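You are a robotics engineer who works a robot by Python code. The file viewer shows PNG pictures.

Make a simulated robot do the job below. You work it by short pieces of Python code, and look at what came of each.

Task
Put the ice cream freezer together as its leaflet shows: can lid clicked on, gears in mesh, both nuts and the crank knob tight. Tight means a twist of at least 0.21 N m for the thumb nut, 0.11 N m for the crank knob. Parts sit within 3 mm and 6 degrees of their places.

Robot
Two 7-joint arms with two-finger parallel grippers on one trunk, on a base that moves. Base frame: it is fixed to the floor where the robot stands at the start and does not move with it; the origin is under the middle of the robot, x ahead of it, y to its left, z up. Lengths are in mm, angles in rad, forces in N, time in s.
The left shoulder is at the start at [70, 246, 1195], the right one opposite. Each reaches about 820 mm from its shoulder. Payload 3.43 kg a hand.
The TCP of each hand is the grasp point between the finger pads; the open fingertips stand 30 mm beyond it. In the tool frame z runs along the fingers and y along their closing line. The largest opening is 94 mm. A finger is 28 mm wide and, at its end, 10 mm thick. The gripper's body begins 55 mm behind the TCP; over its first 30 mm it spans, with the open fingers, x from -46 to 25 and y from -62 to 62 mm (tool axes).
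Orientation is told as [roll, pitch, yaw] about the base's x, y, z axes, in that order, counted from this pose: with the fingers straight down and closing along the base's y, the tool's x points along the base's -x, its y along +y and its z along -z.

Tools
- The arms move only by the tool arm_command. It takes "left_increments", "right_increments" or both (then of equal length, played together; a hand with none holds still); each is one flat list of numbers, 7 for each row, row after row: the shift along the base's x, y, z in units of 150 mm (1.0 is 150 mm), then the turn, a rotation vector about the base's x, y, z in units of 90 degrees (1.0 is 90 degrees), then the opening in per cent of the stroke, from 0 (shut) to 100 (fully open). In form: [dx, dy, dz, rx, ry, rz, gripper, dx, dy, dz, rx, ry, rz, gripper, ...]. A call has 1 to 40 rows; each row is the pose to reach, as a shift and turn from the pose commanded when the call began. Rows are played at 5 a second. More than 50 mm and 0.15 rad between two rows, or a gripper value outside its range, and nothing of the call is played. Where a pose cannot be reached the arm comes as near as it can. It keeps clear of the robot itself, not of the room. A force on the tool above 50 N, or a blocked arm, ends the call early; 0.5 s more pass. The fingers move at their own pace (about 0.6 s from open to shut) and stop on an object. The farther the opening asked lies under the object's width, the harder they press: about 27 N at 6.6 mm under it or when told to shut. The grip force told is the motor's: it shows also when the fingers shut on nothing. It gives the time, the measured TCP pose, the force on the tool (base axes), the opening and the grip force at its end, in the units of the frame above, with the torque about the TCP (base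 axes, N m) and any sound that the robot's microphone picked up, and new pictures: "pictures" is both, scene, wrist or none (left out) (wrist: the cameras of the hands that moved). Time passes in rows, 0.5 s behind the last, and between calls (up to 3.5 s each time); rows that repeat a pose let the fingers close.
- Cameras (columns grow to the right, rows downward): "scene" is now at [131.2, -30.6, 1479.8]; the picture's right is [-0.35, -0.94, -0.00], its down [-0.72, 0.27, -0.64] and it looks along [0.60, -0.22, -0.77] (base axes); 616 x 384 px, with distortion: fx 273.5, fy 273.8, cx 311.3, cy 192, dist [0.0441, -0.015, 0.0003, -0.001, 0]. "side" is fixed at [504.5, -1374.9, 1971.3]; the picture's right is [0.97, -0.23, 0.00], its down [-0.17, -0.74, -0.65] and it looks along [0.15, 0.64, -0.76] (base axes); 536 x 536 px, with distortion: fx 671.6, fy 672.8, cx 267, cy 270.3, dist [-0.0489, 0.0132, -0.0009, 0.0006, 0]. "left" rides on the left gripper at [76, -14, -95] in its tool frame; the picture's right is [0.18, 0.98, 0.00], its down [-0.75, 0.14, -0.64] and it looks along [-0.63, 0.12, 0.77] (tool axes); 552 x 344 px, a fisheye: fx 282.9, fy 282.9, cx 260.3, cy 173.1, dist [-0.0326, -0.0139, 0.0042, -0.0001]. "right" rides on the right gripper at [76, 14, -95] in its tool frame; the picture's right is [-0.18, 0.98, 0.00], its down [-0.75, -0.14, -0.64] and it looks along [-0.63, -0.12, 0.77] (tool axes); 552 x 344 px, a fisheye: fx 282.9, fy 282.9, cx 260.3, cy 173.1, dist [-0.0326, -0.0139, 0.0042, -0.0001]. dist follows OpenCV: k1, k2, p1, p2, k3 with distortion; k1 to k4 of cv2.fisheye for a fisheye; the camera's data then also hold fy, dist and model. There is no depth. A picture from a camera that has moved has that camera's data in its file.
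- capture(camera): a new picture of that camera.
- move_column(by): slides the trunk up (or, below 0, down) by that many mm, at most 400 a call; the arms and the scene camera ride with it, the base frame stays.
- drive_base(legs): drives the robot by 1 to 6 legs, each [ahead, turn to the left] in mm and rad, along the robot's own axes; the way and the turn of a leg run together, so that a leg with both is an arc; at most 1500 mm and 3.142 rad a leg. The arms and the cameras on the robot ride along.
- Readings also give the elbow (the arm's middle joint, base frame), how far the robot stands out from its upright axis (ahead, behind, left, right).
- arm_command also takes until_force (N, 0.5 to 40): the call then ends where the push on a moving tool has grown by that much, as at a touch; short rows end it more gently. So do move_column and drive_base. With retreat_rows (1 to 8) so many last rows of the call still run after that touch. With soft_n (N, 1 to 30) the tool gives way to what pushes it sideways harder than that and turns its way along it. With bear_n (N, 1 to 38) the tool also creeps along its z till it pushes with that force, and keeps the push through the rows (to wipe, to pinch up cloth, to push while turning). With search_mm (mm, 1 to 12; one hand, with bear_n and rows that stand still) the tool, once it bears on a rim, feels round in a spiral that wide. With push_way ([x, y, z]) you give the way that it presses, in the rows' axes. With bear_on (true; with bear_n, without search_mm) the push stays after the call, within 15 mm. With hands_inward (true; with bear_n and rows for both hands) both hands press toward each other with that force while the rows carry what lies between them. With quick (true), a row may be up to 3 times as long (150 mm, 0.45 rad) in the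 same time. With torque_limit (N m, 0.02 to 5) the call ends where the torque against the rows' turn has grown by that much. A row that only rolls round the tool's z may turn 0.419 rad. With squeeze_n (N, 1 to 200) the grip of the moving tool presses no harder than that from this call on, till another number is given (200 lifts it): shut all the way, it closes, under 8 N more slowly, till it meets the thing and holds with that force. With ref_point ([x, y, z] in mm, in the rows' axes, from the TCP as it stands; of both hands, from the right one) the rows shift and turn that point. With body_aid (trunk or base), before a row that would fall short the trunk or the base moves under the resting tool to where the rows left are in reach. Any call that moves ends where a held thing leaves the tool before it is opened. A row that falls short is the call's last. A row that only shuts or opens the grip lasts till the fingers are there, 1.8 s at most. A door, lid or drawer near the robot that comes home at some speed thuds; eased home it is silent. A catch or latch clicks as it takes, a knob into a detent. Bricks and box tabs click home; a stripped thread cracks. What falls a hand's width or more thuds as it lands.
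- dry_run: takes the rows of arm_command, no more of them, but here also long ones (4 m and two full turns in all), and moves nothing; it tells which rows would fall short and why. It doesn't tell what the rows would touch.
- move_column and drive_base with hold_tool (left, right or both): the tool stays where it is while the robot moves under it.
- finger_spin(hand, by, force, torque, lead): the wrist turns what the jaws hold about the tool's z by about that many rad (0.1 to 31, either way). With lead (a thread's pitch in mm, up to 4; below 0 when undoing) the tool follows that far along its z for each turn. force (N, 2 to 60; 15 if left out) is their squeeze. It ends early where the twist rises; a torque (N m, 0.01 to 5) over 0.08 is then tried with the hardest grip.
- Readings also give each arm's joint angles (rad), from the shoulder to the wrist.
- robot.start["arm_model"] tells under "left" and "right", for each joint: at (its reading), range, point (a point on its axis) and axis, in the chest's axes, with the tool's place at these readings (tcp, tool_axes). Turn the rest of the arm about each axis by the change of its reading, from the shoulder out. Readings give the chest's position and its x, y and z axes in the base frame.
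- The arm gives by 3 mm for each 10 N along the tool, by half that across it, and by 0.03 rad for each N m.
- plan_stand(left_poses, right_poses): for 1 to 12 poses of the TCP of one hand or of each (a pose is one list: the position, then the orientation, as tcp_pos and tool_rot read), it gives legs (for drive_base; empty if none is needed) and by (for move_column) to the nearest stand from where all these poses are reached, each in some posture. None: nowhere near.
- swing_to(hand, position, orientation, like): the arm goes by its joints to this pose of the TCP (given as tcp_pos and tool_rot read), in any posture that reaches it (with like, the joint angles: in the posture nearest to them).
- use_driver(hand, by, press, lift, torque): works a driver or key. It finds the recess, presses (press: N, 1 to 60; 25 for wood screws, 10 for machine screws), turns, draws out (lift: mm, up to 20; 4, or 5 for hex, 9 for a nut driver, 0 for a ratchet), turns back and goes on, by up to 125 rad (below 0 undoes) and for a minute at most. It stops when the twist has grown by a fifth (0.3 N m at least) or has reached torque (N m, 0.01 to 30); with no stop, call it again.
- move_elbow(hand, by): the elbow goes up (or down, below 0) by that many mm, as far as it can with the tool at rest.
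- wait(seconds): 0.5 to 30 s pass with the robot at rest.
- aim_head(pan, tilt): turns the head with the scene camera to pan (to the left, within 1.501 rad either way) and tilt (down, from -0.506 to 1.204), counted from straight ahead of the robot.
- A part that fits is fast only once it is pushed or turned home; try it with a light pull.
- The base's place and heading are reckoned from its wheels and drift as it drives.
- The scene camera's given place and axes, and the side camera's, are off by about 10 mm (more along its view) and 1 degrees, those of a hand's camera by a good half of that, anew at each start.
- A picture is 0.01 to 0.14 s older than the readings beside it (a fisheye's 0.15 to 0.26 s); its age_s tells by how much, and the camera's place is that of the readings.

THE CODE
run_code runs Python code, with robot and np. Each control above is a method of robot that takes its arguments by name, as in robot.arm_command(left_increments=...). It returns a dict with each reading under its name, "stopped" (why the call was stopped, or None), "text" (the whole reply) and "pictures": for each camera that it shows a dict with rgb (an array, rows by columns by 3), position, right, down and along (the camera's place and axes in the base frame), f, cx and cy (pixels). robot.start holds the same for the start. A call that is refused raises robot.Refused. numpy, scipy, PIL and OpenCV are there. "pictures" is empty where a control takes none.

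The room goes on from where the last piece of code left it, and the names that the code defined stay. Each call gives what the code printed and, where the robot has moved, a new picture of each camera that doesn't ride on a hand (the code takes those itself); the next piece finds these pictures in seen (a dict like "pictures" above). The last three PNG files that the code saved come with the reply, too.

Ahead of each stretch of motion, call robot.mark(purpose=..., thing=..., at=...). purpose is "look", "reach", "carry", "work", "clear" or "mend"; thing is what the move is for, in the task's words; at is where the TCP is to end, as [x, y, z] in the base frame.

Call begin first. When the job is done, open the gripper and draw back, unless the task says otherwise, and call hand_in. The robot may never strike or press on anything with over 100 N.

Request:
begin()

```text
The code runs in /workdir/runs/start0.
time_s: 0.0
left_tcp_pos: [488.9, -23.1, 1207.9]
left_tool_rot: [0.001, -0.001, -0.001]
left_ft_force: [0.2, 0.1, -0.5]
left_ft_torque: [-0.01, -0.01, -0.01]
left_gripper_width: 94.2
left_gripper_force: 0.0
left_joint angles: [2.58, -0.084, 0.764, 1.276, 0.18, -1.677, 1.274]
left_elbow: [241.1, 200.2, 1425.1]
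right_tcp_pos: [349.5, -471.4, 1138.9]
right_tool_rot: [0.0, 0.0, 0.001]
right_ft_force: [0.4, 0.2, 0.1]
right_ft_torque: [0.0, 0.0, 0.0]
right_gripper_width: 94.2
right_gripper_force: 0.0
right_joint angles: [2.916, -0.101, -0.789, 2.025, 0.606, -1.225, -0.567]
right_elbow: [153.9, -238.3, 1472.3]
trunk travel left (down, up): [-775.0, 65.0]
robot x, y, heading: [0.1, 2.0, -0.001]
stands out: [544.0, 272.0, 309.0, 534.0]
chest position: [0.4, -0.3, 1195.2]
chest axes: [[1.0, 0.0, -0.0001], [0.0, 1.0, 0.0001], [0.0001, -0.0001, 1.0]]
head pan, tilt: [-0.36, 0.876]
at 0 s; pictures: scene, side
```

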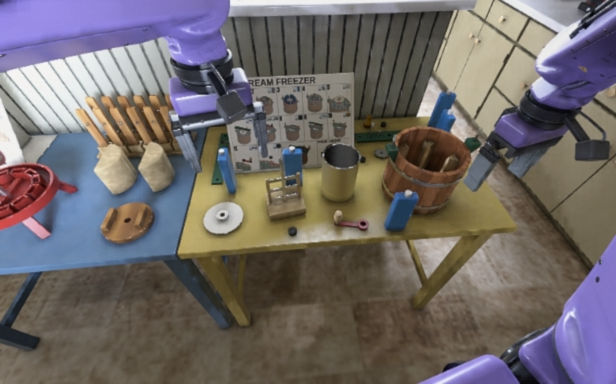

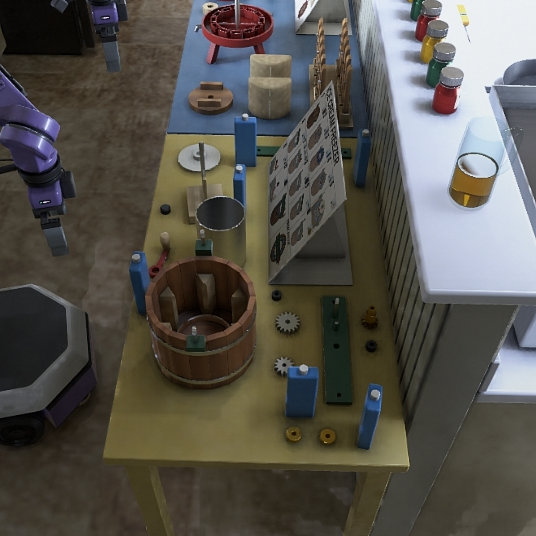

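```python
import cv2, json
from PIL import Image
print(robot.start.keys())
print(robot.start['arm_model'])
P={}
for c in ['scene','side','left','right']:
    r=robot.capture(camera=c)
    P[c]=r['pictures'][c]
    print(c,{k:v for k,v in P[c].items() if k!='rgb'})
def save(img,name,scale=1,crop=None):
    a=img
    if crop is not None:
        x0,y0,x1,y1=crop; a=a[y0:y1,x0:x1]
    a=cv2.resize(a,None,fx=scale,fy=scale,interpolation=cv2.INTER_CUBIC)
    Image.fromarray(a).save(name)
save(P['scene']['rgb'],'a.png',4,(190,60,520,260))
save(P['left']['rgb'],'b.png',2)
save(P['right']['rgb'],'c.png',2)
```

```text
dict_keys(['stopped', 'text', 'time_s', 'left_tcp_pos', 'left_tool_rot', 'left_ft_force', 'left_ft_torque', 'left_gripper_width', 'left_gripper_force', 'left_joint angles', 'left_elbow', 'right_tcp_pos', 'right_tool_rot', 'right_ft_force', 'right_ft_torque', 'right_gripper_width', 'right_gripper_force', 'right_joint angles', 'right_elbow', 'trunk travel left (down, up)', 'robot x, y, heading', 'stands out', 'chest position', 'chest axes', 'head pan, tilt', 'pictures', 'arm_model'])
{'left': {'at': [2.57925, -0.08378, 0.76376, 1.27636, 0.17925, -1.67656, 1.27461], 'range': [[-1.15192, 2.96706], [-0.40143, 2.56563], [-2.56563, 2.56563], [0.03491, 2.51327], [-2.86234, 2.86234], [-2.86234, 2.86234], [-3.00197, 3.00197]], 'point': [[69.9, 177.2, 0.1], [69.9, 246.4, 0.0], [116.0, 239.2, 73.3], [240.9, 201.8, 231.3], [326.9, 132.2, 240.7], [488.2, -23.3, 201.9], [488.3, -23.4, 146.9]], 'axis': [[0.0, -1.0, 0.0001], [-0.8461, 0.0001, 0.5331], [-0.5312, 0.0836, -0.8431], [0.6174, 0.7197, -0.3176], [-0.7095, 0.6838, 0.1705], [-0.8284, -0.2527, 0.5], [-0.0003, 0.0003, 1.0]], 'slides': [False, False, False, False, False, False, False], 'tcp': [488.3, -23.4, 11.9], 'tool_axes':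 [[-1.0, -0.0001, -0.0003], [-0.0001, 1.0, -0.0003], [0.0003, -0.0003, -1.0]]}, 'right': {'at': [2.91592, -0.10036, -0.78924, 2.02406, 0.60493, -1.22522, -0.56653], 'range': [[-1.15192, 2.96706], [-0.40143, 2.56563], [-2.56563, 2.56563], [0.03491, 2.51327], [-2.86234, 2.86234], [-2.86234, 2.86234], [-3.00197, 3.00197]], 'point': [[69.9, -176.9, 0.1], [69.9, -246.1, 0.1], [89.2, -237.4, 84.3], [155.1, -238.0, 278.3], [227.3, -317.2, 249.1], [348.8, -471.6, 134.5], [348.8, -471.6, 79.5]], 'axis': [[0.0, -1.0, 0.0001], [0.9747, 0.0, -0.2236], [0.2225, 0.1004, 0.9698], [0.6761, 0.7008, -0.2276], [0.5341, -0.6789, -0.5038], [-0.4644, -0.7309, -0.5002], [0.0003, -0.0002, -1.0]], 'slides': [False, False, False, False, False, False, False], 'tcp': [348.8, -471.6, -55.5], 'tool_axes': [[-1.0, -0.0002, -0.0003], [-0.0002, 1.0, -0.0002], [0.0003, -0.0002, -1.0]]}}
scene {'position': array([ 131.2,  -30.6, 1479.8]), 'right': array([-3.511e-01, -9.363e-01, -1.000e-04]), 'down': array([-0.7194,  0.2698, -0.64  ]), 'along': array([ 0.5993, -0.2247, -0.7683]), 'f': 273.5, 'cx': 311.3, 'cy': 192.0, 'fy': 273.8, 'dist': array([ 0.0441, -0.015 ,  0.0003, -0.001 ,  0.    ]), 'model': 'radial', 'age_s': 0.086}
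side {'position': array([  504.5, -1374.9,  1971.3]), 'right': array([ 0.9731, -0.2305,  0.    ]), 'down': array([-0.1746, -0.7371, -0.6528]), 'along': array([ 0.1505,  0.6353, -0.7575]), 'f': 671.6, 'cx': 267.0, 'cy': 270.3, 'fy': 672.8, 'dist': array([-0.0489,  0.0132, -0.0009,  0.0006,  0.    ]), 'model': 'radial', 'age_s': 0.083}
left {'position': array([ 410.7,  -38.9, 1301.5]), 'right': array([-1.836e-01,  9.830e-01,  6.000e-04]), 'down': array([0.7529, 0.1403, 0.643 ]), 'along': array([ 0.632 ,  0.1184, -0.7659]), 'f': 282.9, 'cx': 260.3, 'cy': 173.1, 'fy': 282.9, 'dist': array([-0.0326, -0.0139,  0.0042, -0.0001]), 'model': 'fisheye', 'age_s': 0.186}
right {'position': array([ 271.6, -458.7, 1234. ]), 'right': array([1.827e-01, 9.831e-01, 8.000e-04]), 'down': array([ 0.7535, -0.1405,  0.6422]), 'along': array([ 0.6316, -0.1167, -0.7665]), 'f': 282.9, 'cx': 260.3, 'cy': 173.1, 'fy': 282.9, 'dist': array([-0.0326, -0.0139,  0.0042, -0.0001]), 'model': 'fisheye', 'age_s': 0.221}
at 0 s; pictures: a.png, b.png, c.png
```

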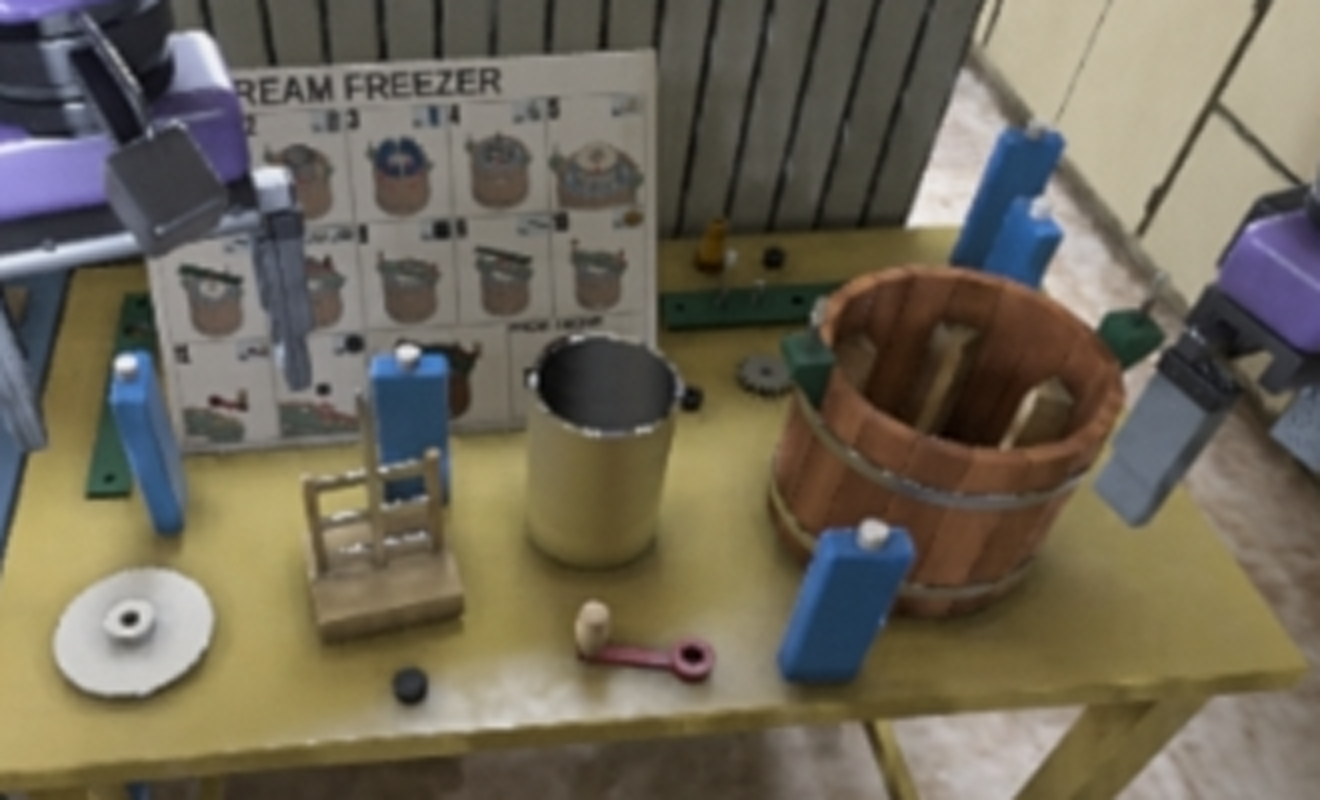

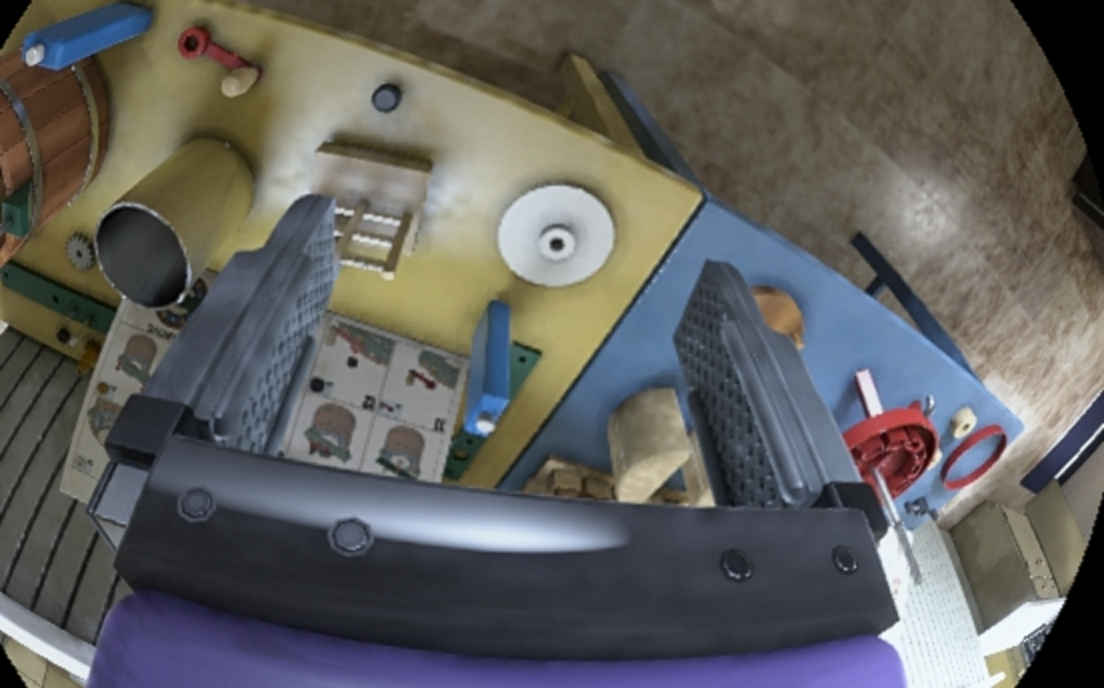

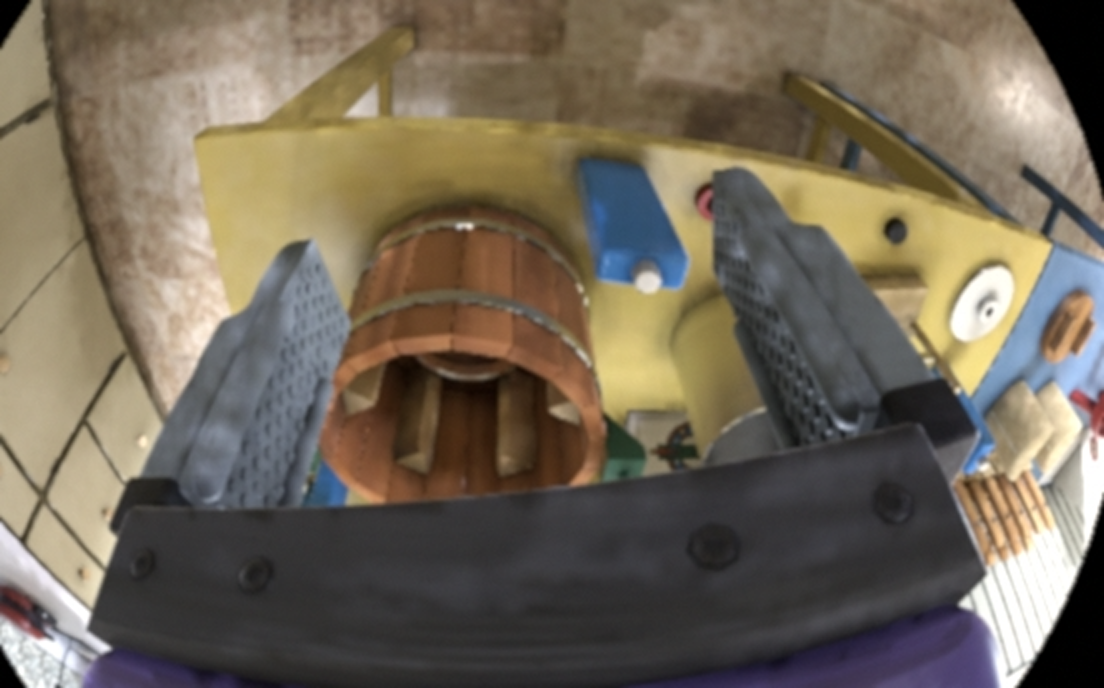

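```python
def Kof(p): return np.array([[p['f'],0,p['cx']],[0,p.get('fy',p['f']),p['cy']],[0,0,1.]])
def Rof(p):
    R=np.array([p['right'],p['down'],p['along']],float)
    u,s,vt=np.linalg.svd(R); return u@vt
def ray(p,u,v):
    pt=np.array([[[u,v]]],float)
    if p['model']=='fisheye':
        x=(u-p['cx'])/p['f']; y=(v-p['cy'])/p['fy']; td=np.hypot(x,y); k=p['dist']; t=td
        for i in range(30):
            t=t-(t*(1+k[0]*t**2+k[1]*t**4+k[2]*t**6+k[3]*t**8)-td)/(1+3*k[0]*t**2+5*k[1]*t**4+7*k[2]*t**6+9*k[3]*t**8)
        d=np.array([np.sin(t)*x/max(td,1e-9),np.sin(t)*y/max(td,1e-9),np.cos(t)])
    else:
        n=cv2.undistortPoints(pt,Kof(p),np.array(p['dist']))[0,0]; d=np.array([n[0],n[1],1.])
    d=Rof(p).T@d
    return np.array(p['position'],float),d/np.linalg.norm(d)
def proj(p,X):
    X=np.atleast_2d(np.array(X,float)); c=(X-p['position'])@Rof(p).T
    if p['model']=='fisheye':
        r=np.hypot(c[:,0],c[:,1]); t=np.arctan2(r,c[:,2]); k=p['dist']
        td=t*(1+k[0]*t**2+k[1]*t**4+k[2]*t**6+k[3]*t**8); s=td/np.maximum(r,1e-9)
        return np.stack([p['cx']+p['f']*c[:,0]*s,p['cy']+p['fy']*c[:,1]*s],1)
    o,_=cv2.projectPoints(c,np.zeros(3),np.zeros(3),Kof(p),np.array(p['dist'])); return o[:,0]
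def onz(p,u,v,z):
    o,d=ray(p,u,v); return o+d*(z-o[2])/d[2]
def tri(obs):
    A=np.zeros((3,3));b=np.zeros(3);rs=[]
    for p,u,v in obs:
        o,d=ray(p,u,v); M=np.eye(3)-np.outer(d,d); A+=M;b+=M@o; rs.append((o,M))
    X=np.linalg.solve(A,b)
    return X.round(1),[round(float(np.linalg.norm(M@(X-o))),1) for o,M in rs]
def show(p,name,crop=None,scale=3,pts=None,grid=20):
    img=p['rgb'] if isinstance(p,dict) else p
    if crop is None: crop=(0,0,img.shape[1],img.shape[0])
    x0,y0,x1,y1=crop
    a=cv2.resize(np.ascontiguousarray(img[y0:y1,x0:x1]),None,fx=scale,fy=scale,interpolation=cv2.INTER_CUBIC)
    if grid:
        for x in range((x0+grid-1)//grid*grid,x1,grid):
            X=int((x-x0+.5)*scale); cv2.line(a,(X,0),(X,8),(255,255,0),1); cv2.putText(a,str(x),(X-12,20),0,0.4,(255,255,0),1)
        for y in range((y0+grid-1)//grid*grid,y1,grid):
            Y=int((y-y0+.5)*scale); cv2.line(a,(0,Y),(8,Y),(255,255,0),1); cv2.putText(a,str(y),(10,Y+4),0,0.4,(255,255,0),1)
    if pts is not None:
        for q in pts:
            cv2.circle(a,(int(round((q[0]-x0+.5)*scale)),int(round((q[1]-y0+.5)*scale))),1,(255,0,255),-1)
    Image.fromarray(a).save(name)
P0=dict(P)
show(P['side'],'a.png',(110,240,410,470),4)
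show(P['side'],'b.png',(130,70,400,300),4)
print('knob',tri([(P['scene'],292.4,231.2),(P['side'],165,209),(P['left'],193,48.5),(P['right'],447.5,115.5)]))
print('lid',tri([(P['scene'],222.2,214.5),(P['left'],278,122),(P['right'],493,154)]))
```

```text
knob (array([ 544.1, -130.7,  803.3]), [5.1, 11.0, 11.7, 5.0])
lid (array([664. ,  49.3, 818.7]), [4.7, 10.0, 5.5])
at 0 s; pictures: a.png, b.png
```

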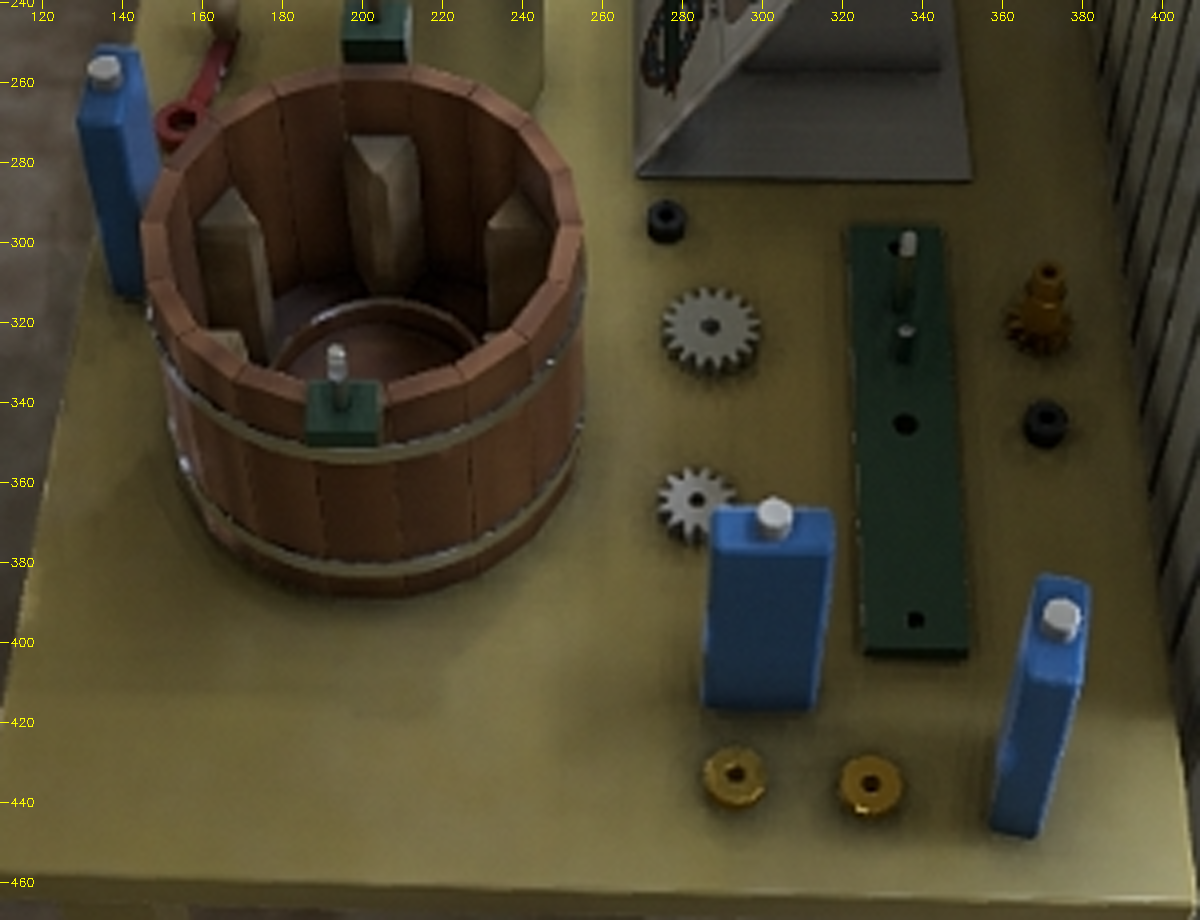

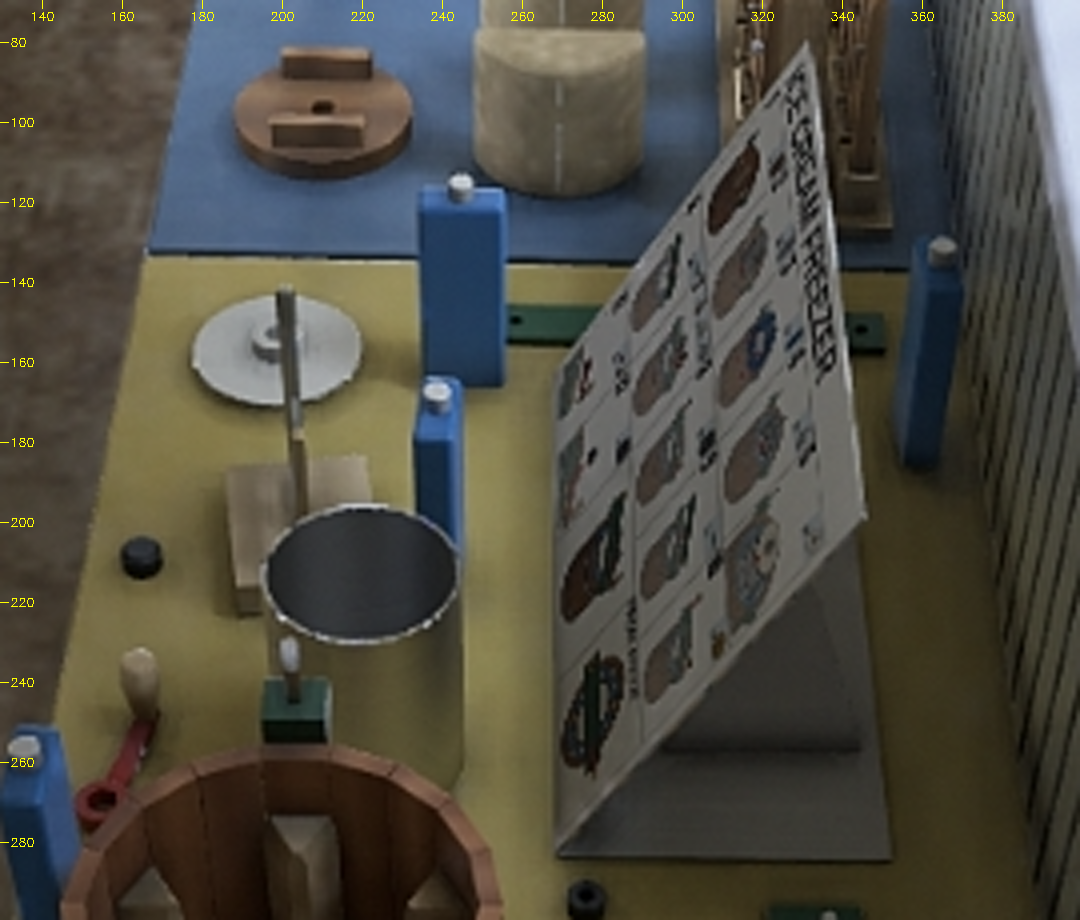

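```python
show(P['scene'],'a.png',(170,60,370,260),6)
show(P['scene'],'b.png',(340,70,530,250),6)
S=P['scene'];D=P['side'];L=P['left'];R_=P['right']
print('tbl near right',tri([(S,516.5,226),(D,104.5,458),(R_,98,67.5)]))
print('tbl near left',tri([(S,178,254),(D,166,133),(L,352,95.5),(R_,525,120)]))
print('leaf top right',tri([(S,353.5,72.5),(D,345.5,198)]))
print('leaf bot left',tri([(S,235.5,173),(D,268,161)]))
```

```text
tbl near right (array([ 337.3, -765. ,  785. ]), [7.7, 4.0, 6.9])
tbl near left (array([584.7, 182.1, 796. ]), [2.4, 8.6, 8.9, 5.1])
leaf top right (array([ 882.7, -455. , 1050.4]), [1.3, 1.3])
leaf bot left (array([829.5, -17. , 800.6]), [1.1, 1.1])
at 0 s; pictures: a.png, b.png
```

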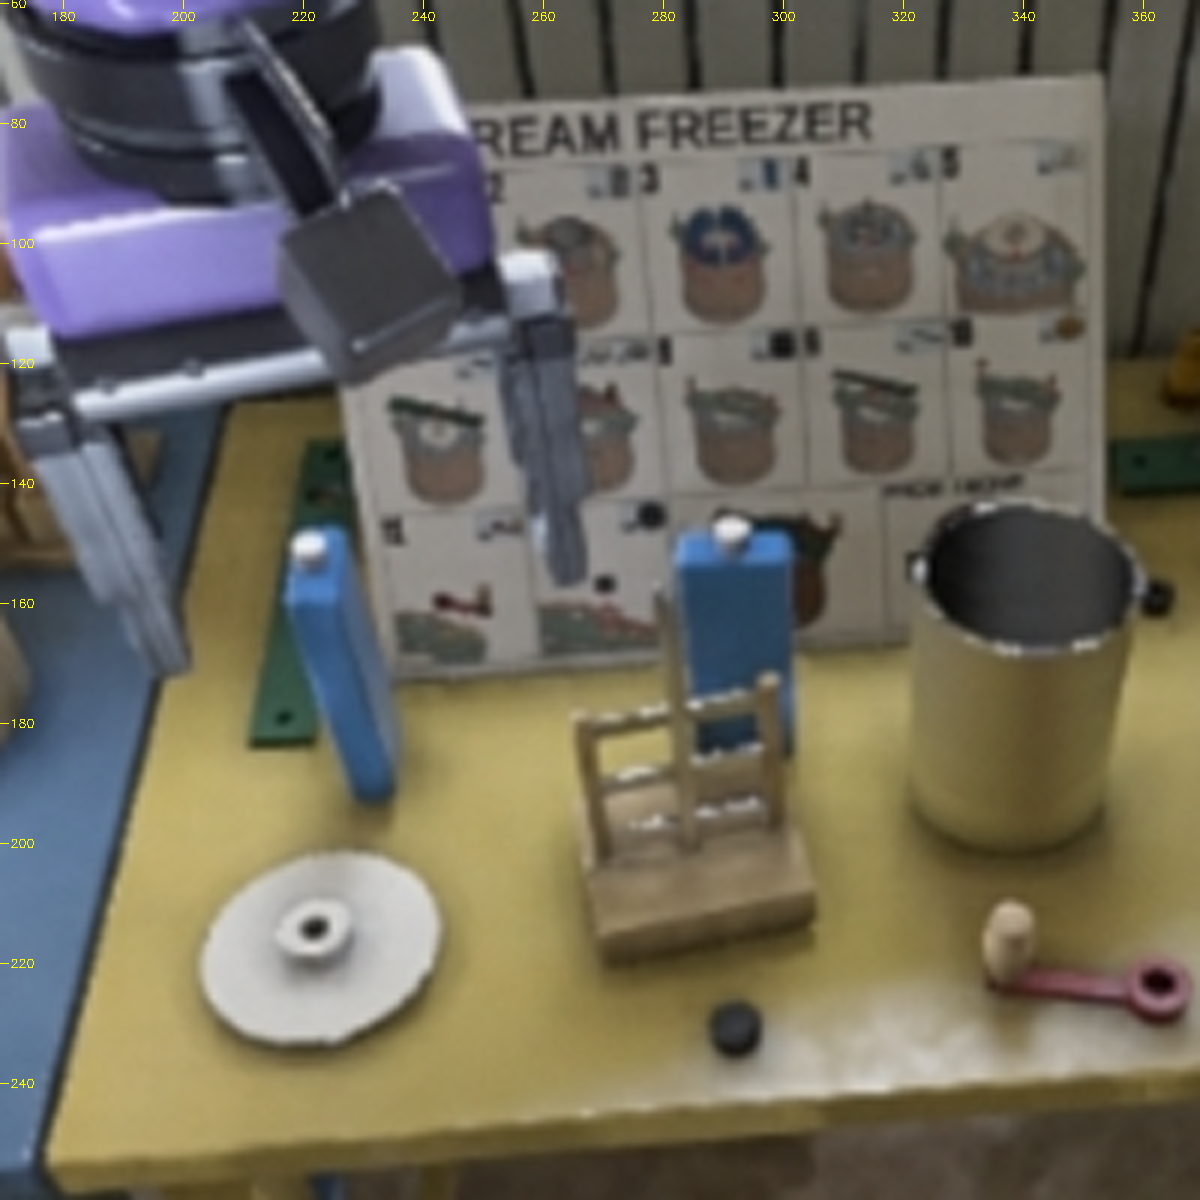

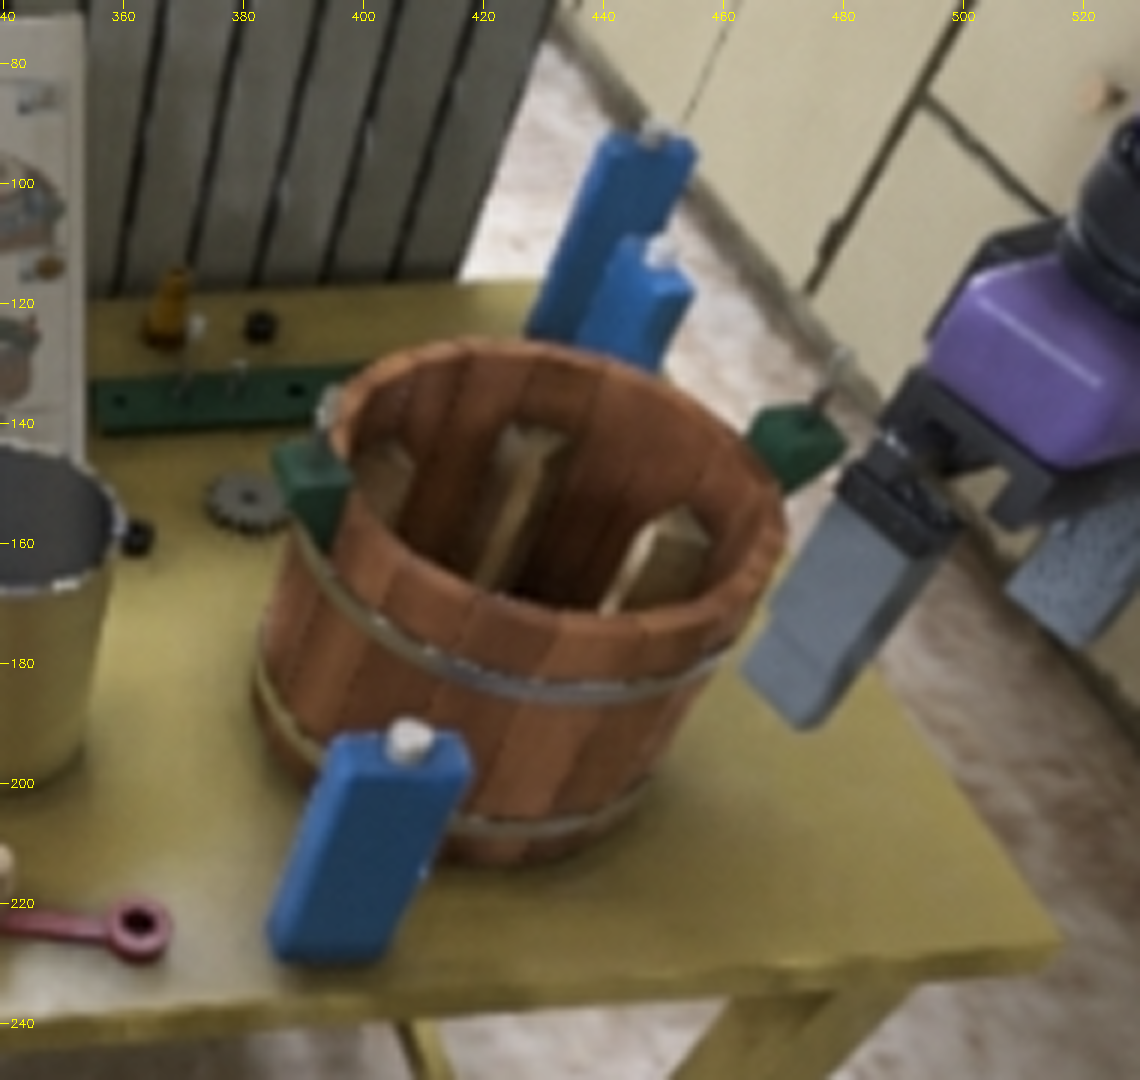

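```python
th=np.arctan2(-0.253,0.967)
U=np.array([np.cos(th),np.sin(th),0]);V=np.array([-np.sin(th),np.cos(th),0])
def uv(X): return np.array([X@U,X@V,X[2]]).round(1)
def T(name,obs):
    X,e=tri(obs); print(name,X,uv(X),e); return X
def Z(name,p,u,v,z):
    X=onz(p,u,v,z); print(name,X.round(1),uv(X)); return X
T('stud L',[(S,394.5,135),(D,202,230.5)])
T('stud R',[(S,480,128),(D,193.7,326.5)])
T('can top',[(S,341,155.5),(D,219.8,212.7),(L,72,127)])
T('pack1',[(S,407.5,192.5),(D,135.5,256),(R_,324,138),(L,17,28)])
T('pack2',[(S,291.5,148),(D,238.7,167.7)])
T('pack3',[(S,221,151),(D,244.5,115),(L,243,214)])
T('pack5',[(S,450,111),(D,303,367.5)])
T('pack6',[(S,448.5,91),(D,374.7,393)])
Z('pack4',D,364.7,131,940)
T('dasher top',[(S,280,158),(D,200.7,142)])
T('big gear',[(S,381,152.5),(D,286.8,321)])
T('spacer1',[(S,362,158),(D,275.7,293)])
T('spacer2',[(S,382.7,123),(D,370.7,343.5)])
T('pinion top',[(S,369,114.5),(D,371.7,307)])
T('bar hole',[(S,389,134.5),(D,335.7,345.3)])
T('crank hub',[(S,362.7,223),(D,155,269.5),(L,95.5,20.5)])
T('crank handle',[(S,338,212),(D,164.2,233),(L,115,43)])
Z('small gear',D,283.5,364,800)
Z('nut1',D,293,433,803);Z('nut2',D,327,435.3,803)
Z('bar far hole',D,338.2,394.3,800)
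Z('top bar h1',D,258.5,149.5,798);Z('top bar h2',D,345.7,152,798)
Z('tbl far right',D,408,466,790);Z('tbl near right',D,104.5,458,790);Z('tbl near left',D,166,133,790);Z('tbl far left',D,368,137,790)
show(P['side'],'a.png',(0,0,536,536),2)
```

```text
stud L [ 595.3 -441.4 1016.8] [ 687.6 -276.3 1016.8] [2.8, 2.8]
stud R [ 540.8 -669.8 1016.4] [ 692.7 -511.1 1016.4] [1.8, 1.8]
can top [ 653.5 -320.4  941. ] [ 713.3 -144.6  941. ] [4.0, 7.1, 9.5]
pack1 [ 462.  -417.   951.7] [ 552.5 -286.5  951.7] [6.5, 8.3, 1.8, 10.4]
pack2 [ 719.  -191.7  947. ] [744.1  -3.5 947. ] [3.4, 3.4]
pack3 [ 7.770e+02 -6.000e-01  9.565e+02] [751.8 196.1 956.5] [5.4, 9.9, 13.6]
pack5 [ 719.8 -749.4  939.4] [ 886.  -542.8  939.4] [0.4, 0.4]
pack6 [ 828.6 -828.6  936.9] [1011.3 -591.9  936.9] [0.3, 0.3]
pack4 [1049.3 -123.8  940. ] [1046.5  145.9  940. ]
dasher top [ 641.7 -137.9  993.9] [655.7  29.  993.9] [2.6, 2.6]
big gear [ 748.8 -538.1  795.6] [ 860.6 -331.   795.6] [2.6, 2.6]
spacer1 [ 744.2 -458.   797.9] [ 835.9 -254.7  797.9] [3.4, 3.4]
spacer2 [ 906.8 -635.6  793.3] [1038.2 -385.4  793.3] [1.6, 1.6]
pinion top [ 924.8 -574.2  837.1] [1040.  -321.4  837.1] [1.7, 1.7]
bar hole [ 833.6 -622.1  792.4] [ 963.9 -390.8  792.4] [1.8, 1.8]
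crank hub [ 494.6 -333.6  806.7] [ 562.9 -197.5  806.7] [6.3, 8.7, 10.2]
crank handle [ 529.5 -265.5  850.2] [ 579.5 -122.8  850.2] [5.7, 8.3, 10.3]
small gear [ 711.6 -647.7  800. ] [ 852.4 -446.5  800. ]
nut1 [ 690.6 -804.2  803. ] [ 871.6 -603.2  803. ]
nut2 [ 752.2 -823.8  803. ] [ 936.3 -606.6  803. ]
bar far hole [ 800.1 -741.9  800. ] [ 961.8 -515.2  800. ]
top bar h1 [815.2  37.6 798. ] [779.1 242.7 798. ]
top bar h2 [1044.   -27.3  798. ] [1016.9  237.9  798. ]
tbl far right [ 884.1 -913.3  790. ] [1086.5 -659.8  790. ]
tbl near right [ 333.9 -767.1  790. ] [ 517.2 -657.6  790. ]
tbl near left [579.1 179.3 790. ] [514.9 320.  790. ]
tbl far left [1128.8   30.3  790. ] [1084.4  315.   790. ]
at 0 s; pictures: a.png
```

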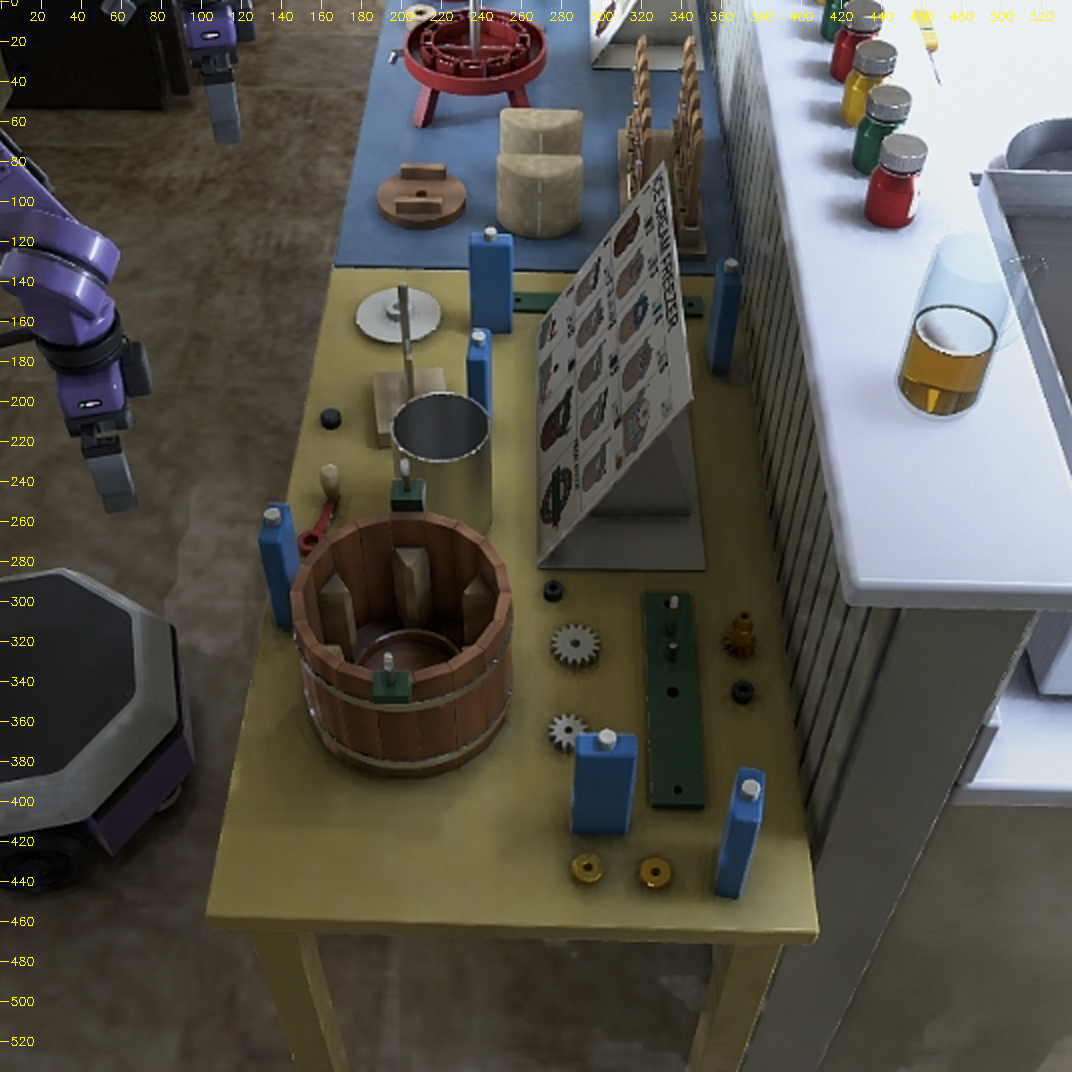

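```python
from scipy.spatial.transform import Rotation as Rot
AM=robot.start['arm_model']
R0=np.diag([-1.,1,-1])
def rpy2R(r): return Rot.from_euler('xyz',r).as_matrix()@R0
def R2rpy(R): return Rot.from_matrix(R@R0.T).as_euler('xyz')
def fk(hand,q,full=False):
    m=AM[hand]; R=np.eye(3); t=np.zeros(3); pts=[];axs=[]
    for i in range(7):
        a=np.array(m['axis'][i]);a=a/np.linalg.norm(a); p=np.array(m['point'][i])
        pts.append(R@p+t); axs.append(R@a)
        Ri=Rot.from_rotvec(a*(q[i]-m['at'][i])).as_matrix()
        t=t+R@(p-Ri@p); R=R@Ri
    X=R@np.array(m['tcp'])+t; Rt=R@np.array(m['tool_axes']).T
    return (X,Rt,np.array(pts),np.array(axs)) if full else (X,Rt)
print(fk('left',robot.start['left_joint angles']))
for nm,l,r in [('pack4',[list(U*1046+V*146+[0,0,920])+[0,0,th]],None),('pinion',None,[list(U*1040+V*-321+[0,0,820])+[0,0,th]])]:
    kw={}
    if l: kw['left_poses']=l
    if r: kw['right_poses']=r
    o=robot.plan_stand(**kw); print(nm,o['text'])
o=robot.plan_stand(left_poses=[list(U*1046+V*146+[0,0,920])+[0,0,th],list(U*690+V*-394+[0,0,1150])+[0,0,th]],right_poses=[list(U*1040+V*-321+[0,0,820])+[0,0,th],list(U*690+V*-394+[0,0,1150])+[0,0,th]]);print(o['text'])
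for z in [1000,1050,1100,1150,1200]:
    print(z,uv(onz(D,421,290,z)),uv(onz(S,470,1,z)),uv(onz(S,300,8,z)))
for z in [200,300,400]:
    print('base',z,uv(onz(D,87,315,z)),uv(onz(D,92,372,z)),uv(onz(D,32,285,z)))
print(uv(onz(D,0,250,800)),uv(onz(D,0,150,1100)))
```

```text
(array([488.16896004, -23.58672987,  12.3036454 ]), array([[-9.99999503e-01,  8.07821331e-04,  6.64854361e-04],
       [ 8.07491619e-04,  9.99999525e-01, -6.31312466e-04],
       [-6.65394029e-04, -6.30745291e-04, -9.99999670e-01]]))
pack4 legs: [[0.0, -0.464], [503.1, 0.0], [0.0, 0.202]]
by: 0.0
pinion legs: [[0.0, -0.321], [474.3, 0.0], [0.0, 0.321]]
by: 0.0
legs: None
by: None
1000 [1105.  -407.4 1000. ] [1722.6 -984.4 1000. ] [1729.  -104.7 1000. ]
1050 [1091.2 -448.3 1050. ] [1557.1 -881.4 1050. ] [1562.9  -93.4 1050. ]
1100 [1077.3 -489.2 1100. ] [1391.7 -778.5 1100. ] [1396.7  -82.1 1100. ]
1150 [1063.5 -530.2 1150. ] [1226.2 -675.5 1150. ] [1230.6  -70.8 1150. ]
1200 [1049.6 -571.1 1200. ] [1060.7 -572.6 1200. ] [1064.4  -59.6 1200. ]
base 200 [210. 115. 200.] [ 268.8 -103.6  200. ] [ -5.9 238.  200. ]
base 300 [245.4  40.6 300. ] [ 300.8 -165.7  300. ] [ 41.6 156.6 300. ]
base 400 [280.7 -33.8 400. ] [ 332.8 -227.7  400. ] [ 89.1  75.3 400. ]
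[ 174.8 -144.6  800. ] [ 264.6 -140.4 1100. ]
at 0 s; pictures: scene, side
```

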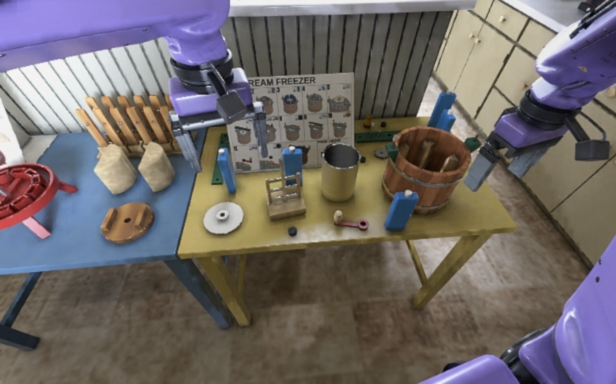

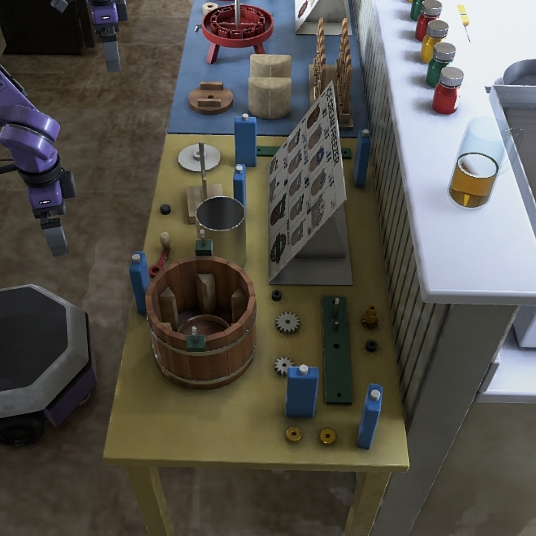

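```python
import time
def rodr(a,t):
    K=np.array([[0,-a[2],a[1]],[a[2],0,-a[0]],[-a[1],a[0],0]]); return np.eye(3)+np.sin(t)*K+(1-np.cos(t))*K@K
_M={h:dict(a=[np.array(a)/np.linalg.norm(a) for a in AM[h]['axis']],p=np.array(AM[h]['point']),at=np.array(AM[h]['at']),tcp=np.array(AM[h]['tcp']),Rt=np.array(AM[h]['tool_axes']).T,rg=np.array(AM[h]['range'])) for h in AM}
def fk(hand,q,full=False):
    m=_M[hand]; R=np.eye(3); t=np.zeros(3); pts=[];axs=[]
    for i in range(7):
        a=m['a'][i];p=m['p'][i]; pts.append(R@p+t); axs.append(R@a)
        Ri=rodr(a,q[i]-m['at'][i]); t=t+R@(p-Ri@p); R=R@Ri
    X=R@m['tcp']+t; Rt=R@m['Rt']
    return (X,Rt,np.array(pts),np.array(axs)) if full else (X,Rt)
def ik(hand,X,R,q0,n=60,marg=0.05):
    rg=_M[hand]['rg']; q=np.array(q0,float)
    for it in range(n):
        x,r,pts,axs=fk(hand,q,True)
        e=np.r_[(X-x)/300,cv2.Rodrigues(R@r.T)[0].ravel()]
        if np.linalg.norm(e)<1e-3: break
        J=np.vstack([np.cross(axs,x-pts).T/300,axs.T])
        w=np.ones(7)
        for k in range(2):
            Jw=J*w; dq=w*(Jw.T@np.linalg.solve(Jw@Jw.T+1e-3*np.eye(6),e))
            hit=((q<=rg[:,0]+marg+1e-6)&(dq<0))|((q>=rg[:,1]-marg-1e-6)&(dq>0))
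            if not hit.any(): break
            w[hit]=0
        dq*=min(1,0.4/max(np.abs(dq).max(),1e-9)); q=np.clip(q+dq,rg[:,0]+marg,rg[:,1]-marg)
    return q,np.linalg.norm(e)
def Ryaw(y,tilt=0): # tilt>0: fingers point away along +x of the stand
    return Rot.from_euler('y',-tilt).as_matrix()@Rot.from_euler('z',y).as_matrix()@R0
QL=robot.start['left_joint angles'];QR=robot.start['right_joint angles']
tests=[('right','bucket hi',690,-394,1150,0,0),('right','bucket near hi',620,-394,1150,0,0),('right','bucket lo',690,-394,950,0,0),('right','studR',690,-511,1030,0,0),('right','studL',690,-276,1030,0,0),
('right','pinion',1040,-321,825,0,0),('right','pinion t',1040,-321,825,0,.3),('right','pack6',1011,-592,915,0,0),('right','bar',963,-390,815,1.57,0),
('left','bucket hi',690,-394,1150,0,0),('left','far slot',690,-470,950,0,0),('left','studR',690,-511,1030,0,0),('left','pack4',1046,146,915,0,0),('left','pack4 t',1046,146,915,0,.3),('left','knob',560,11,815,0,0),('left','topbar',900,240,815,0,0)]
for u0,v0 in [(340,-200),(400,-200),(450,-200),(400,-270),(450,-270),(450,-120)]:
  for zc in [1195,1100]:
    out=[]
    for h,nm,u,v,z,y,t in tests:
        q,e=ik(h,np.array([u-u0,v-v0,z-zc]),Ryaw(y,t),QL if h=='left' else QR)
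        if e>2e-3: out.append(h[0]+' '+nm+' %.0f'%(e*300))
    print(u0,v0,zc,out)
```

```text
340 -200 1195 ['r bucket hi 94', 'r bucket near hi 144', 'r pinion 54', 'l far slot 134', 'l studR 211', 'l pack4 24', 'l knob 20']
340 -200 1100 ['r bucket hi 118', 'r bucket near hi 174', 'r bucket lo 38', 'r studR 45', 'r pinion 32', 'l far slot 134', 'l studR 200', 'l pack4 18', 'l knob 75']
400 -200 1195 ['r bucket hi 137', 'r bucket near hi 180', 'r bucket lo 29', 'r studR 31', 'l far slot 127', 'l studR 205', 'l knob 51']
400 -200 1100 ['r bucket hi 167', 'r bucket near hi 220', 'r bucket lo 72', 'r studR 77', 'l far slot 125', 'l studR 205', 'l knob 188']
450 -200 1195 ['r bucket hi 169', 'r bucket near hi 204', 'r bucket lo 115', 'r studR 71', 'r studL 21', 'l far slot 128', 'l studR 219', 'l knob 68']
450 -200 1100 ['r bucket hi 206', 'r bucket near hi 251', 'r bucket lo 100', 'r studR 99', 'l far slot 138', 'l studR 225', 'l knob 248']
400 -270 1195 ['r bucket near hi 22', 'r bucket lo 8', 'r studR 51', 'r pinion 2', 'l studR 66', 'l knob 51']
400 -270 1100 ['r bucket hi 171', 'r bucket lo 85', 'r studR 110', 'l studR 74', 'l knob 117']
450 -270 1195 ['r bucket hi 11', 'r bucket near hi 48', 'r bucket lo 49', 'r studR 87', 'l studR 79', 'l knob 68']
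450 -270 1100 ['r bucket hi 212', 'r bucket lo 46', 'r studR 136', 'l studR 85', 'l knob 253']
450 -120 1195 ['r bucket hi 133', 'r bucket near hi 157', 'r bucket lo 75', 'r studR 36', 'r studL 62', 'l bucket hi 153', 'l far slot 197', 'l studR 351', 'l knob 38']
450 -120 1100 ['r bucket hi 164', 'r bucket near hi 191', 'r bucket lo 83', 'r studR 51', 'r studL 161', 'l bucket hi 130', 'l far slot 294', 'l studR 162', 'l knob 149']
at 0 s; pictures: none, as the robot has not moved
```

```python
def rodv(a,t):
    K=np.array([[0,-a[2],a[1]],[a[2],0,-a[0]],[-a[1],a[0],0]]); t=np.asarray(t)[...,None,None]
    return np.eye(3)+np.sin(t)*K+(1-np.cos(t))*(K@K)
def angab(a,u,v):
    u=u-(u@a)[...,None]*a; v=v-(v@a)[...,None]*a
    return np.arctan2(np.cross(u,v)@a,(u*v).sum(-1))
def dec3(a1,a2,a3,R,sg):
    d=np.einsum('i,nij,j->n',a1,R,a3)
    c0=(a1@a2)*(a2@a3); A=a1@a3-c0; B=a1@np.cross(a2,a3); r=np.hypot(A,B); c=(d-c0)/r
    ok=np.abs(c)<=1; t2=np.arctan2(B,A)+sg*np.arccos(np.clip(c,-1,1)); R2=rodv(a2,t2)
    t1=angab(a1,R2@a3,R@a3); t3=-angab(a3,np.einsum('nji,j->ni',R2,a1),np.einsum('nji,j->ni',R,a1))
    return t1,t2,t3,ok
PSI=np.linspace(-np.pi,np.pi,73)[:-1]
def ikall(hand,X,R):
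    m=_M[hand];a=m['a'];Sh=m['p'][1];W0=m['p'][5];E=m['p'][3]
    Rd=R@m['Rt'].T; W=X+Rd@(W0-m['tcp']); d=np.linalg.norm(W-Sh)
    q4s=np.linspace(m['rg'][3,0]+.25,m['rg'][3,1],200); Ws=E+rodv(a[3],q4s-m['at'][3])@(W0-E); ds=np.linalg.norm(Ws-Sh,axis=1)
    i0=ds.argmax()
    if d>ds.max() or d<ds.min(): return np.zeros((0,7)),np.zeros((0,3))
    q4=np.interp(-d,-ds[i0:],q4s[i0:]); R4=rodr(a[3],q4-m['at'][3]); w=E+R4@(W0-E)-Sh; w/=np.linalg.norm(w); n=(W-Sh)/d
    ax=np.cross(w,n); Ra=rodr(ax/np.linalg.norm(ax),np.arctan2(np.linalg.norm(ax),w@n)); Rs=rodv(n,PSI)@Ra
    Rw=np.transpose(Rs@R4,(0,2,1))@Rd; out=[];el=[]
    for s1 in (1,-1):
        t1,t2,t3,o1=dec3(a[0],a[1],a[2],Rs,s1)
        for s2 in (1,-1):
            t5,t6,t7,o2=dec3(a[4],a[5],a[6],Rw,s2)
            q=np.stack([t1,t2,t3,np.full_like(t1,q4-m['at'][3]),t5,t6,t7],1)+m['at']; mid=m['rg'].mean(1)
            q=(q-mid+np.pi)%(2*np.pi)-np.pi+mid
            ok=o1&o2&(q>m['rg'][:,0]).all(1)&(q<m['rg'][:,1]).all(1); out.append(q[ok]); el.append((Sh+Rs@(E-Sh))[ok])
    return np.vstack(out),np.vstack(el)
def margin(hand,q): rg=_M[hand]['rg']; return np.minimum(q-rg[:,0],rg[:,1]-q).min(-1)
q,e=ikall('left',*fk('left',QL)); print(len(q),np.abs(q-QL).max(1).min(), fk('left',q[0])[0])
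for h,sgn in (('right',-1),):
  for dz in (-380,-250,-170,-50):
    print(h,'dz',dz,' rows: x ahead; cols y',list(range(-600,301,75)))
    for x in range(150,701,60):
        row=[]
        for y in range(-600,301,75):
            q,e=ikall(h,np.array([x,y,dz]),R0)
            if len(q):
                q=q[q[:,5]<0]
            row.append('%4d'%(100*margin(h,q).max()) if len(q) else '   .')
        print('%4d'%x,''.join(row))
```

```text
42 0.00023643598401906774 [487.89904399 -23.55285506  12.44228475]
right dz -380  rows: x ahead; cols y [-600, -525, -450, -375, -300, -225, -150, -75, 0, 75, 150, 225, 300]
 150   59  34  13   .   .   .   .   5  24  39  26   0   .
 210   66  41  21   5   .   .   0  13  32  51  28   1   .
 270   77  52  33  18  10   8  14  26  43  55  29   1   .
 330   91  67  48  34  26  25  30  41  58  54  28   .   .
 390  104  84  66  53  46  44  49  60  76  51  25   .   .
 450  113 106  87  75  68  66  71  81  70  45  16   .   .
 510   78 112 114 100  93  92  96  83  60  34   .   .   .
 570    .  70  99 115 117 104  88  69  44   6   .   .   .
 630    .   .  27  68  80  82  66  42   .   .   .   .   .
 690    .   .   .   .   .   .   .   .   .   .   .   .   .
right dz -250  rows: x ahead; cols y [-600, -525, -450, -375, -300, -225, -150, -75, 0, 75, 150, 225, 300]
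 150   42  15   .   .   .   .   .   .   4  23  10   .   .
 210   49  23   0   .   .   .   .   .  13  37  20   .   .
 270   60  35  14   .   .   .   .   6  25  48  26   0   .
 330   68  50  30  15   6   5  11  23  40  55  29   1   .
 390   87  68  49  35  28  26  31  42  59  54  28   .   .
 450  109  89  71  58  51  49  54  64  75  50  23   .   .
 510  103 116  96  83  76  75  79  90  67  42  11   .   .
 570   53  97 120 113 105 104  97  77  54  26   .   .   .
 630    .   .  75  95 104  95  79  58  30   .   .   .   .
 690    .   .   .   .  29  36   .   .   .   .   .   .   .
right dz -170  rows: x ahead; cols y [-600, -525, -450, -375, -300, -225, -150, -75, 0, 75, 150, 225, 300]
 150   41  13   .   .   .   .   .   .   2  28   9   .   .
 210   48  21   .   .   .   .   .   .  11  36  19   .   .
 270   54  33  12   .   .   .   .   3  23  47  25   0   .
 330   65  48  28  13   4   3   8  21  39  54  29   2   .
 390   85  66  47  22  26  24  30  41  57  54  28   .   .
 450   88  83  69  56  49  48  52  63  76  51  24   .   .
 510   99  97  94  81  74  73  78  88  68  43  12   .   .
 570   57  99 106 104 104 102  97  78  55  27   .   .   .
 630    .  25  78  97 106  96  80  59  32   .   .   .   .
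 690    .   .   .   .  38  43   .   .   .   .   .   .   .
right dz -50  rows: x ahead; cols y [-600, -525, -450, -375, -300, -225, -150, -75, 0, 75, 150, 225, 300]
 150   51  25   2   .   .   .   .   .  14  39  21   .   .
 210   52  31  11   .   .   .   .   3  22  46  25   0   .
 270   46  43  23   8   .   .   3  16  34  54  28   1   .
 330   43  40  33  25  17  15  20  32  49  55  29   1   .
 390   48  32  21  35  37  35  40  51  67  53  27   .   .
 450   56  46  47  59  59  58  62  73  73  48  20   .   .
 510   69  66  67  69  76  83  85  85  64  38   5   .   .
 570    .  78  79  79  83  84  90  73  50  19   .   .   .
 630    .   .  58  83  88  85  72  51   .   .   .   .   .
 690    .   .   .   .   .   .   .   .   .   .   .   .   .
at 0 s; pictures: none, as the robot has not moved
```

```python
for px in [(430,75),(480,120),(540,175),(600,235),(600,330)]: print(px,onz(S,*px,0).round())
for px in [(25,50),(40,130),(70,200),(24,5)]: print(px,onz(R_,*px,0).round())
def legsend(legs,x=0,y=0,h=0):
    for d,t in legs:
        if abs(t)<1e-6: x+=d*np.cos(h);y+=d*np.sin(h)
        else: x+=d/t*(np.sin(h+t)-np.sin(h)); y+=-d/t*(np.cos(h+t)-np.cos(h))
        h+=t
    return np.array([x,y,h])
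from scipy.optimize import fsolve,least_squares
G=290*U-300*V
sol=fsolve(lambda p:legsend([[0,p[0]],[p[1],0],[100,th-p[0]]],0.1,2,-0.001)[:2]-G[:2],[-1.1,330]); 
legs=[[0,float(sol[0])],[float(sol[1]),0],[100,float(th-sol[0])]]; print(legs,legsend(legs),G,th)
```

```text
(430, 75) [ 2365. -2228.     0.]
(480, 120) [ 1537. -2153.     0.]
(540, 175) [  852. -2077.     0.]
(600, 235) [  351. -1989.     0.]
(600, 330) [  -23. -1472.     0.]
(25, 50) [  142. -1799.     0.]
(40, 130) [  667. -1987.     0.]
(70, 200) [ 1285. -2133.     0.]
(24, 5) [ -119. -1691.     0.]
[[0, -1.1607889975860686], [329.9125301170254, 0], [100, 0.9048910887574613]] [ 2.04887837e+02 -3.65429331e+02 -2.55897909e-01] [ 204.62230548 -363.63403595    0.        ] -0.25589790882860736
at 0 s; pictures: none, as the robot has not moved
```

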